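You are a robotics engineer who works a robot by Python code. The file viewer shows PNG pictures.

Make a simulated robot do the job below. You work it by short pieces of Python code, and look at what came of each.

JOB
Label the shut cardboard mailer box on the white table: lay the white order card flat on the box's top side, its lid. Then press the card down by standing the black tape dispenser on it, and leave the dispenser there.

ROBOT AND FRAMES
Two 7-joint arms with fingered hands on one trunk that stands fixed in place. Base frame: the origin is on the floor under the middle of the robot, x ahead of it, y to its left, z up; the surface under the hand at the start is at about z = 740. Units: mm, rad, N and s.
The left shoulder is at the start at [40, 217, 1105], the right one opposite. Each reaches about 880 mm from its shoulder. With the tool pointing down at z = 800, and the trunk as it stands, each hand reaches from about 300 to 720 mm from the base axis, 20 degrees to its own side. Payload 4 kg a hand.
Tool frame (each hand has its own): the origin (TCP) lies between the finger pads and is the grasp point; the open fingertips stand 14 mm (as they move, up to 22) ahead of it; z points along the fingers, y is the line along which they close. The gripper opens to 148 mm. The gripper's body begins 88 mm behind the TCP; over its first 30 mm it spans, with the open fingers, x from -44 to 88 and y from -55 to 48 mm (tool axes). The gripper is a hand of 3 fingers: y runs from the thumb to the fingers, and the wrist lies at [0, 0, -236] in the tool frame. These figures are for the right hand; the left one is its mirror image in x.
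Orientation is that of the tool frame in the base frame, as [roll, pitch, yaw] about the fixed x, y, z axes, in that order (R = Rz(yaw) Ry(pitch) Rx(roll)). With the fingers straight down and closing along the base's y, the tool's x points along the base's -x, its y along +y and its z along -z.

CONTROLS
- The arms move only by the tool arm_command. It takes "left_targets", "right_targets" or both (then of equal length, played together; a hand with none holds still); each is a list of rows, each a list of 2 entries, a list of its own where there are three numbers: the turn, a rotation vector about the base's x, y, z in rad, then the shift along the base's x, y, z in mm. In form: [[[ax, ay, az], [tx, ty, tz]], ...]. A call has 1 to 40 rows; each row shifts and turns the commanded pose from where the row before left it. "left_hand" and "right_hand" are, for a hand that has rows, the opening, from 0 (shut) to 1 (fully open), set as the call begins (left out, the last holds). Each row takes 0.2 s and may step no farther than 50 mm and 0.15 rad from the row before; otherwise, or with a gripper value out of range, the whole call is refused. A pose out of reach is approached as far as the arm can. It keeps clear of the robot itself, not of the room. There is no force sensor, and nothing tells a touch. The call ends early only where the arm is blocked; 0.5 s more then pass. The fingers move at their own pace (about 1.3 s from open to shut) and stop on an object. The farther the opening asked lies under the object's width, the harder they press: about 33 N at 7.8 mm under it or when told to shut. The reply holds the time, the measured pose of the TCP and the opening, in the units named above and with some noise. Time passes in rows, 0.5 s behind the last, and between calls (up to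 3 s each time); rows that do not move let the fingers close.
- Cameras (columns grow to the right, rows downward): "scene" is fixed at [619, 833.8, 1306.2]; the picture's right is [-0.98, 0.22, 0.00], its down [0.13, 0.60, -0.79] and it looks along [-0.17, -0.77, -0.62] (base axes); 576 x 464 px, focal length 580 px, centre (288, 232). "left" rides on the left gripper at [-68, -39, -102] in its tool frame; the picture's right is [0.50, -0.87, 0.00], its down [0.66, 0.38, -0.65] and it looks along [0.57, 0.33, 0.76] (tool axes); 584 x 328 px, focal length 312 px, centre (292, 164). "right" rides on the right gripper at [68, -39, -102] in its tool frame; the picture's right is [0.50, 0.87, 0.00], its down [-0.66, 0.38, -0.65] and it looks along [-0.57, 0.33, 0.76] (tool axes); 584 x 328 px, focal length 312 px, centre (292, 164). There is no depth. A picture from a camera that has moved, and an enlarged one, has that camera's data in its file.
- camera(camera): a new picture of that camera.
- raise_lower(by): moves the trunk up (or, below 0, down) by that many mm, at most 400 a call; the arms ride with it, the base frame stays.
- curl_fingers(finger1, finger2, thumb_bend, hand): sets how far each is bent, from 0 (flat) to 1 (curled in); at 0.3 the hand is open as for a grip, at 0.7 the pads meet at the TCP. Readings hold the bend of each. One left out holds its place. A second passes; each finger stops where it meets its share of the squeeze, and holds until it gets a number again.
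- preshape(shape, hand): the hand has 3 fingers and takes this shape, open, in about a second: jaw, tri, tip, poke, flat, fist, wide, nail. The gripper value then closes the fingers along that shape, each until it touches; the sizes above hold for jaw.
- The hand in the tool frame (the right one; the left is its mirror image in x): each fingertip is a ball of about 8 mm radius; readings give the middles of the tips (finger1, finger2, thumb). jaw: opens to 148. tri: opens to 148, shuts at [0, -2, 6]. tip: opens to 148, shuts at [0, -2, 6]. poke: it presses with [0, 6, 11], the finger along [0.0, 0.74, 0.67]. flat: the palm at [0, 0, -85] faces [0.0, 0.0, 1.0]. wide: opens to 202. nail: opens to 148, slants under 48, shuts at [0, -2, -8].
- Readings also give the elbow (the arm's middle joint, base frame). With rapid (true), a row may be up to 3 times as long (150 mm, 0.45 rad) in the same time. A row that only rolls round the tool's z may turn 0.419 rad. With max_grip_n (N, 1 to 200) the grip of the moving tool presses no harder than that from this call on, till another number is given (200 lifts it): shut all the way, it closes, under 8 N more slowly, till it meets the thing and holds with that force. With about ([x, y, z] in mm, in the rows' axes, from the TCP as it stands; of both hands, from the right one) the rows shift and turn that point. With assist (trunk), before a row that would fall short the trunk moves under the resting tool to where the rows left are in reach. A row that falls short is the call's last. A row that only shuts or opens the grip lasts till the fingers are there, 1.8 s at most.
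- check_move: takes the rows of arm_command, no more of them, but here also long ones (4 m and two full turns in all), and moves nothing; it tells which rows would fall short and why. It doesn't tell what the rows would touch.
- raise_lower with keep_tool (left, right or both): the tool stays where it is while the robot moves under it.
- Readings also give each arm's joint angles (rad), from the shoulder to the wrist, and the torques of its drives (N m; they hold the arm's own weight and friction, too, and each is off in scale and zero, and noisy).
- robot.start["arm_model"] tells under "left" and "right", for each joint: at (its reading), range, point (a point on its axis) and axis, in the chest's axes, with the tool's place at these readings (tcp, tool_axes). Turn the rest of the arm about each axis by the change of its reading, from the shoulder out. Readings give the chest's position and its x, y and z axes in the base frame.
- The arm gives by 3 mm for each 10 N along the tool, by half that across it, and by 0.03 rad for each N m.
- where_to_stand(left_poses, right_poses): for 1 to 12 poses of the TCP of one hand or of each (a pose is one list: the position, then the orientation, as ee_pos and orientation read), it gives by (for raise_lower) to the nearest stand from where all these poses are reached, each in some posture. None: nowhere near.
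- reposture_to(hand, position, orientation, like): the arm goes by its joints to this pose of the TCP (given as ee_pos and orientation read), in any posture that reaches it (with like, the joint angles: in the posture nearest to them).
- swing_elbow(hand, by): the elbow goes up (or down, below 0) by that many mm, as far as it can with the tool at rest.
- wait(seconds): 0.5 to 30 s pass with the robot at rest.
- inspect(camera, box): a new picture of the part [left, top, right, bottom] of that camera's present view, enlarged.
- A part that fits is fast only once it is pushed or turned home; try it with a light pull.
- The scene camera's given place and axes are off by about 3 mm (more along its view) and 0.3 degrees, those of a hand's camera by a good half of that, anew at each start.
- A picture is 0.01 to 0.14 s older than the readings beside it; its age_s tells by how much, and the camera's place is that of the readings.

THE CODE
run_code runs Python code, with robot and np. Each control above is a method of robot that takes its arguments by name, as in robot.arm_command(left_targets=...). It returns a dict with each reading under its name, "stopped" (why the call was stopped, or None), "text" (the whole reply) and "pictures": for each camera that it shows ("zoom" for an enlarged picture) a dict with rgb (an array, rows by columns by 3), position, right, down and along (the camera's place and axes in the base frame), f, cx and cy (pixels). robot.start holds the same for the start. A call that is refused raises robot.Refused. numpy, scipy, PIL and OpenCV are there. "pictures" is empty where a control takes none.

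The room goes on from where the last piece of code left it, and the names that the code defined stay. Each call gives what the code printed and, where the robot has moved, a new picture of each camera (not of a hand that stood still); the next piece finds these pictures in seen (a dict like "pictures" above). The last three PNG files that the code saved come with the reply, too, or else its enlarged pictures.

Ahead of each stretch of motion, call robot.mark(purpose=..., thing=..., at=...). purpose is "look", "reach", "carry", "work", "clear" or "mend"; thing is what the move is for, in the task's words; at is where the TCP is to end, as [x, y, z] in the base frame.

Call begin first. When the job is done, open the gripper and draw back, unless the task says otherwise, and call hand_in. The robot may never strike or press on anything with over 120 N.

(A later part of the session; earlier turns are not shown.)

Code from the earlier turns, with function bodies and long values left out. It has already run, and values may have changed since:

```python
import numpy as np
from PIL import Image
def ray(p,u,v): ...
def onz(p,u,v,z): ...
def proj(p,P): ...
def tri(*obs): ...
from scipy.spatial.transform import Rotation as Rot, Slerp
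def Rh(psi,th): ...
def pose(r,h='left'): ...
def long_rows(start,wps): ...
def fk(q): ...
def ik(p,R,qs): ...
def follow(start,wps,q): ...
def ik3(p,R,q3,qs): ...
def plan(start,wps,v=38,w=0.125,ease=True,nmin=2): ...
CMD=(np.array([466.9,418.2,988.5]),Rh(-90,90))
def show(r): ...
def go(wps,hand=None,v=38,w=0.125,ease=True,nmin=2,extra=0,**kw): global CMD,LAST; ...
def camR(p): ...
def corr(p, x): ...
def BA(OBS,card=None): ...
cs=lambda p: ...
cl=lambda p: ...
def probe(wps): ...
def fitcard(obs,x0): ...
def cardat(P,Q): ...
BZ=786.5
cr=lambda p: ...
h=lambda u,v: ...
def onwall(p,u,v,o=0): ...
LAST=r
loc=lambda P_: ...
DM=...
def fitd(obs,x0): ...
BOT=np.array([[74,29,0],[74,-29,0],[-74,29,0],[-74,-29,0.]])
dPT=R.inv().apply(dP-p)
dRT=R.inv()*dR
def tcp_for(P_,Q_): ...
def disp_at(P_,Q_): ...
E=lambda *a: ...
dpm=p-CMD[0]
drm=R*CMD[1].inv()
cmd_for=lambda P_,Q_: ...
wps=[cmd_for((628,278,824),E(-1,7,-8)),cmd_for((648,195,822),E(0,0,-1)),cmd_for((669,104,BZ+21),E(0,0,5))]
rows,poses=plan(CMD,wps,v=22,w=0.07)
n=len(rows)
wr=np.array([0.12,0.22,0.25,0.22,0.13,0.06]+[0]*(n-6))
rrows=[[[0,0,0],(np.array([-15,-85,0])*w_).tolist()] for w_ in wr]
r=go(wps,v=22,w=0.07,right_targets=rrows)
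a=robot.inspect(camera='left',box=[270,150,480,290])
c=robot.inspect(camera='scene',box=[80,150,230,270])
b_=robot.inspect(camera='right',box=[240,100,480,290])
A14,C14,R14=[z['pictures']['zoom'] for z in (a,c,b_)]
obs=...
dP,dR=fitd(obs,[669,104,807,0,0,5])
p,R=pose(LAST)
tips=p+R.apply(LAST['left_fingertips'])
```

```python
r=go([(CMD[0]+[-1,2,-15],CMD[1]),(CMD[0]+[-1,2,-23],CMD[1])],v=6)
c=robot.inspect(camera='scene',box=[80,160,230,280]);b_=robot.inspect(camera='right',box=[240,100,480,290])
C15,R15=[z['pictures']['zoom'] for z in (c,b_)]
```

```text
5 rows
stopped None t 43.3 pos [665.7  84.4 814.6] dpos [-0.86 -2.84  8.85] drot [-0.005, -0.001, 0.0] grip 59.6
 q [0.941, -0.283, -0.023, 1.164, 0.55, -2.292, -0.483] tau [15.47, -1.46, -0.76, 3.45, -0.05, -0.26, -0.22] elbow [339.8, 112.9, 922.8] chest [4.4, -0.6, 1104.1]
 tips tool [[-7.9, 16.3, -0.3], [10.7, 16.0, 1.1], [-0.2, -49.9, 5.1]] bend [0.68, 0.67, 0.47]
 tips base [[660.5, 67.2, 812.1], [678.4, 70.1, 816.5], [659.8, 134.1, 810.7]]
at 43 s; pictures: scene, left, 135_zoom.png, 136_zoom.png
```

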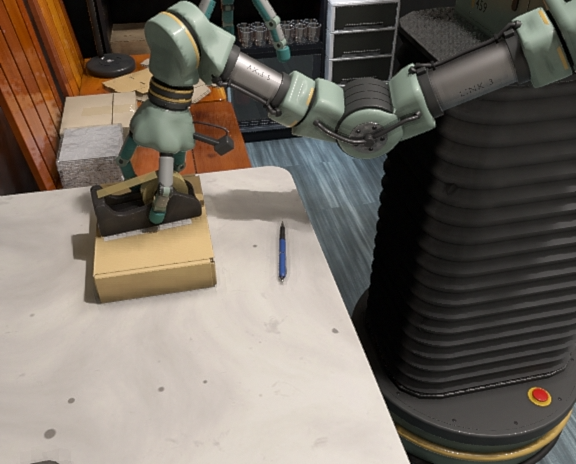

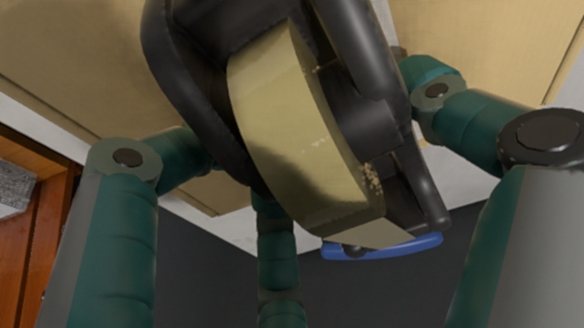

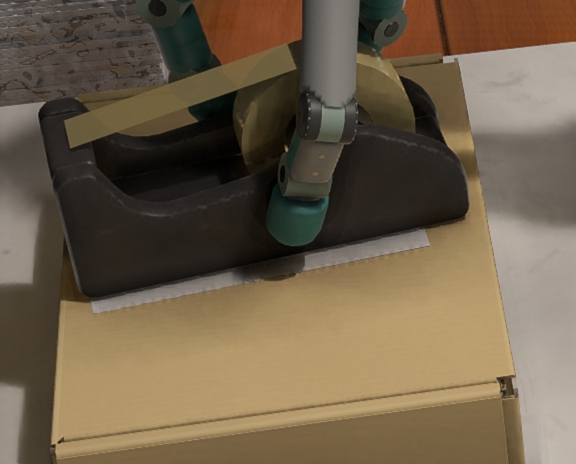

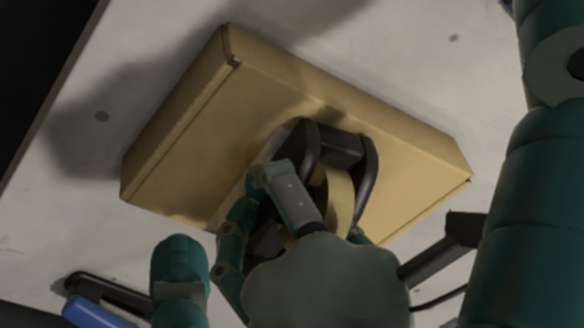

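```python
sh=[(0,0,6),(0,1,4),(0,1,10),(0,0,20),(0,0,28),(-4,0,28),(-14,6,24),(-26,20,16),(-28,28,8),(-14,16,2)]
rows=[[[0,0,0],list(map(float,s))] for s in sh]
t=robot.check_move(left_targets=rows)['text'];print(t);assert t.startswith('every')
end=CMD[0]+np.sum(sh,0)
robot.mark(purpose='clear',thing='black tape dispenser',at=[float(x) for x in end.round()])
r=robot.arm_command(left_targets=rows,left_hand=0.68);CMD=(end,CMD[1]);LAST=r;show(r)
c=robot.inspect(camera='scene',box=[80,160,230,280]);b_=robot.inspect(camera='right',box=[240,100,480,290]);a=robot.inspect(camera='left',box=[130,60,460,300])
C16,R16,L16=[z['pictures']['zoom'] for z in (c,b_,a)]
```

```text
every row is in reach
left fingertips at the last pose, as now bent (base frame): [[574.0, 140.0, 951.0], [591.0, 143.0, 955.0], [574.0, 208.0, 950.0]]
stopped None t 47.7 pos [579.5 156.8 955.5] dpos [-1.06 -2.44  3.75] drot [-0.003, 0.003, 0.001] grip 104.2
 q [1.536, 0.522, -1.26, 1.696, 2.068, -2.253, 0.469] tau [18.2, 1.06, 6.15, 0.54, 0.03, -0.35, -0.12] elbow [372.7, 372.7, 1100.0] chest [5.5, 1.0, 1102.3]
 tips tool [[-50.9, 30.3, 6.6], [51.3, 29.9, 5.3], [-0.1, -58.1, 6.0]] bend [0.42, 0.43, 0.42]
 tips base [[537.9, 120.5, 933.1], [633.9, 134.4, 965.4], [572.7, 214.6, 951.1]]
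at 48 s; pictures: scene, left, 140_zoom.png, 141_zoom.png, 142_zoom.png
```

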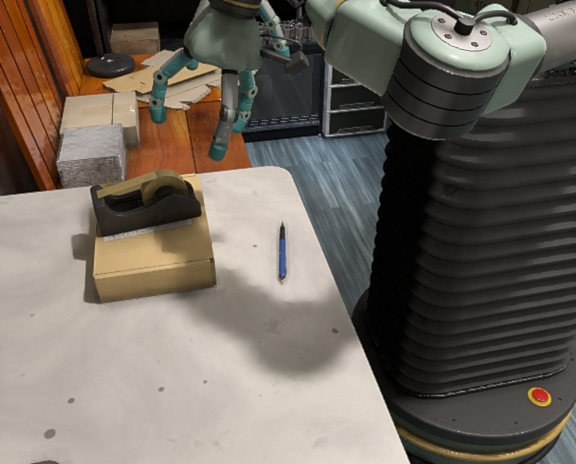

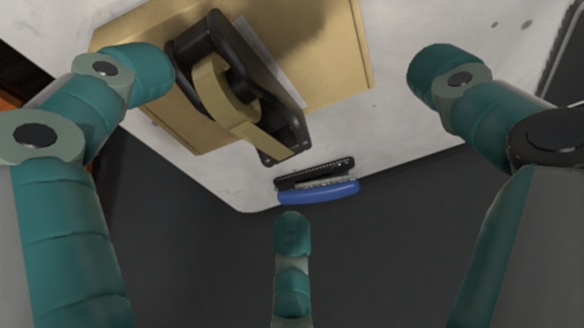

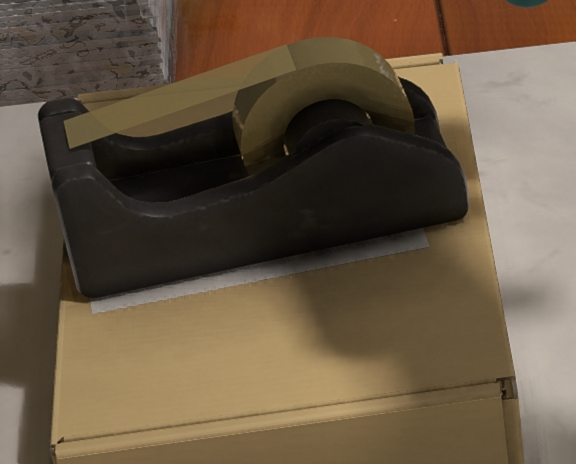

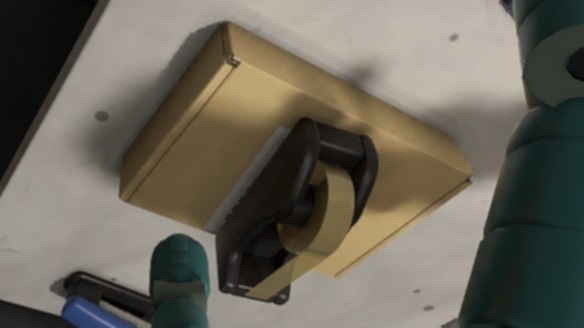

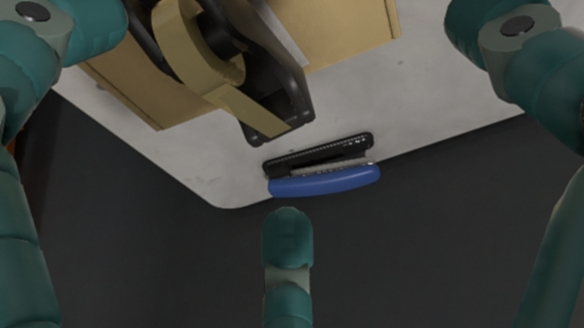

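```python
print('card',onz(cs(C16),91,314,BZ),onz(cs(C16),429,247,BZ),onz(cr(R16),279,127,BZ),onz(cr(R16),204,229,BZ))
obs=[('te+',cs(C16),70,149),('te-',cs(C16),65,121),('tr+',cs(C16),297,70),('tr-',cs(C16),288,45),('bf+',cs(C16),84,295),('bn+',cs(C16),465,215),('te-',cr(R16),246,295),('te+',cr(R16),267,301)]
dP,dR=fitd(obs,[670,103,787,0,0,7]);print(dP+dR.apply(BOT))
print('box',onz(cs(C16),51,446,BZ),onz(cr(R16),120,198,BZ),onz(cr(R16),335,277,BZ))
```

```text
card [736.47 147.83 786.5 ] [610.45 133.   786.5 ] [621.69  60.86 786.5 ] [747.42  77.16 786.5 ]
fit [671.35 100.32 787.64  -1.41  -1.29  10.02] res [ 1.  -0.6 -1.5 -0.9  0.5  0.6 -0.5 -0.7 -1.3  1.3  1.3 -0.2 -0.3  0.1
  0.9 -1.9]
[[739.18 141.74 788.59]
 [749.24  84.63 790.02]
 [593.47 116.   785.26]
 [603.53  58.89 786.69]]
box [747.72 219.51 786.5 ] [746.75  -2.25 786.5 ] [748.22 222.02 786.5 ]
at 48 s; pictures: none, as the robot has not moved
```

Request:
hand_in()

```text
Handed in.
```

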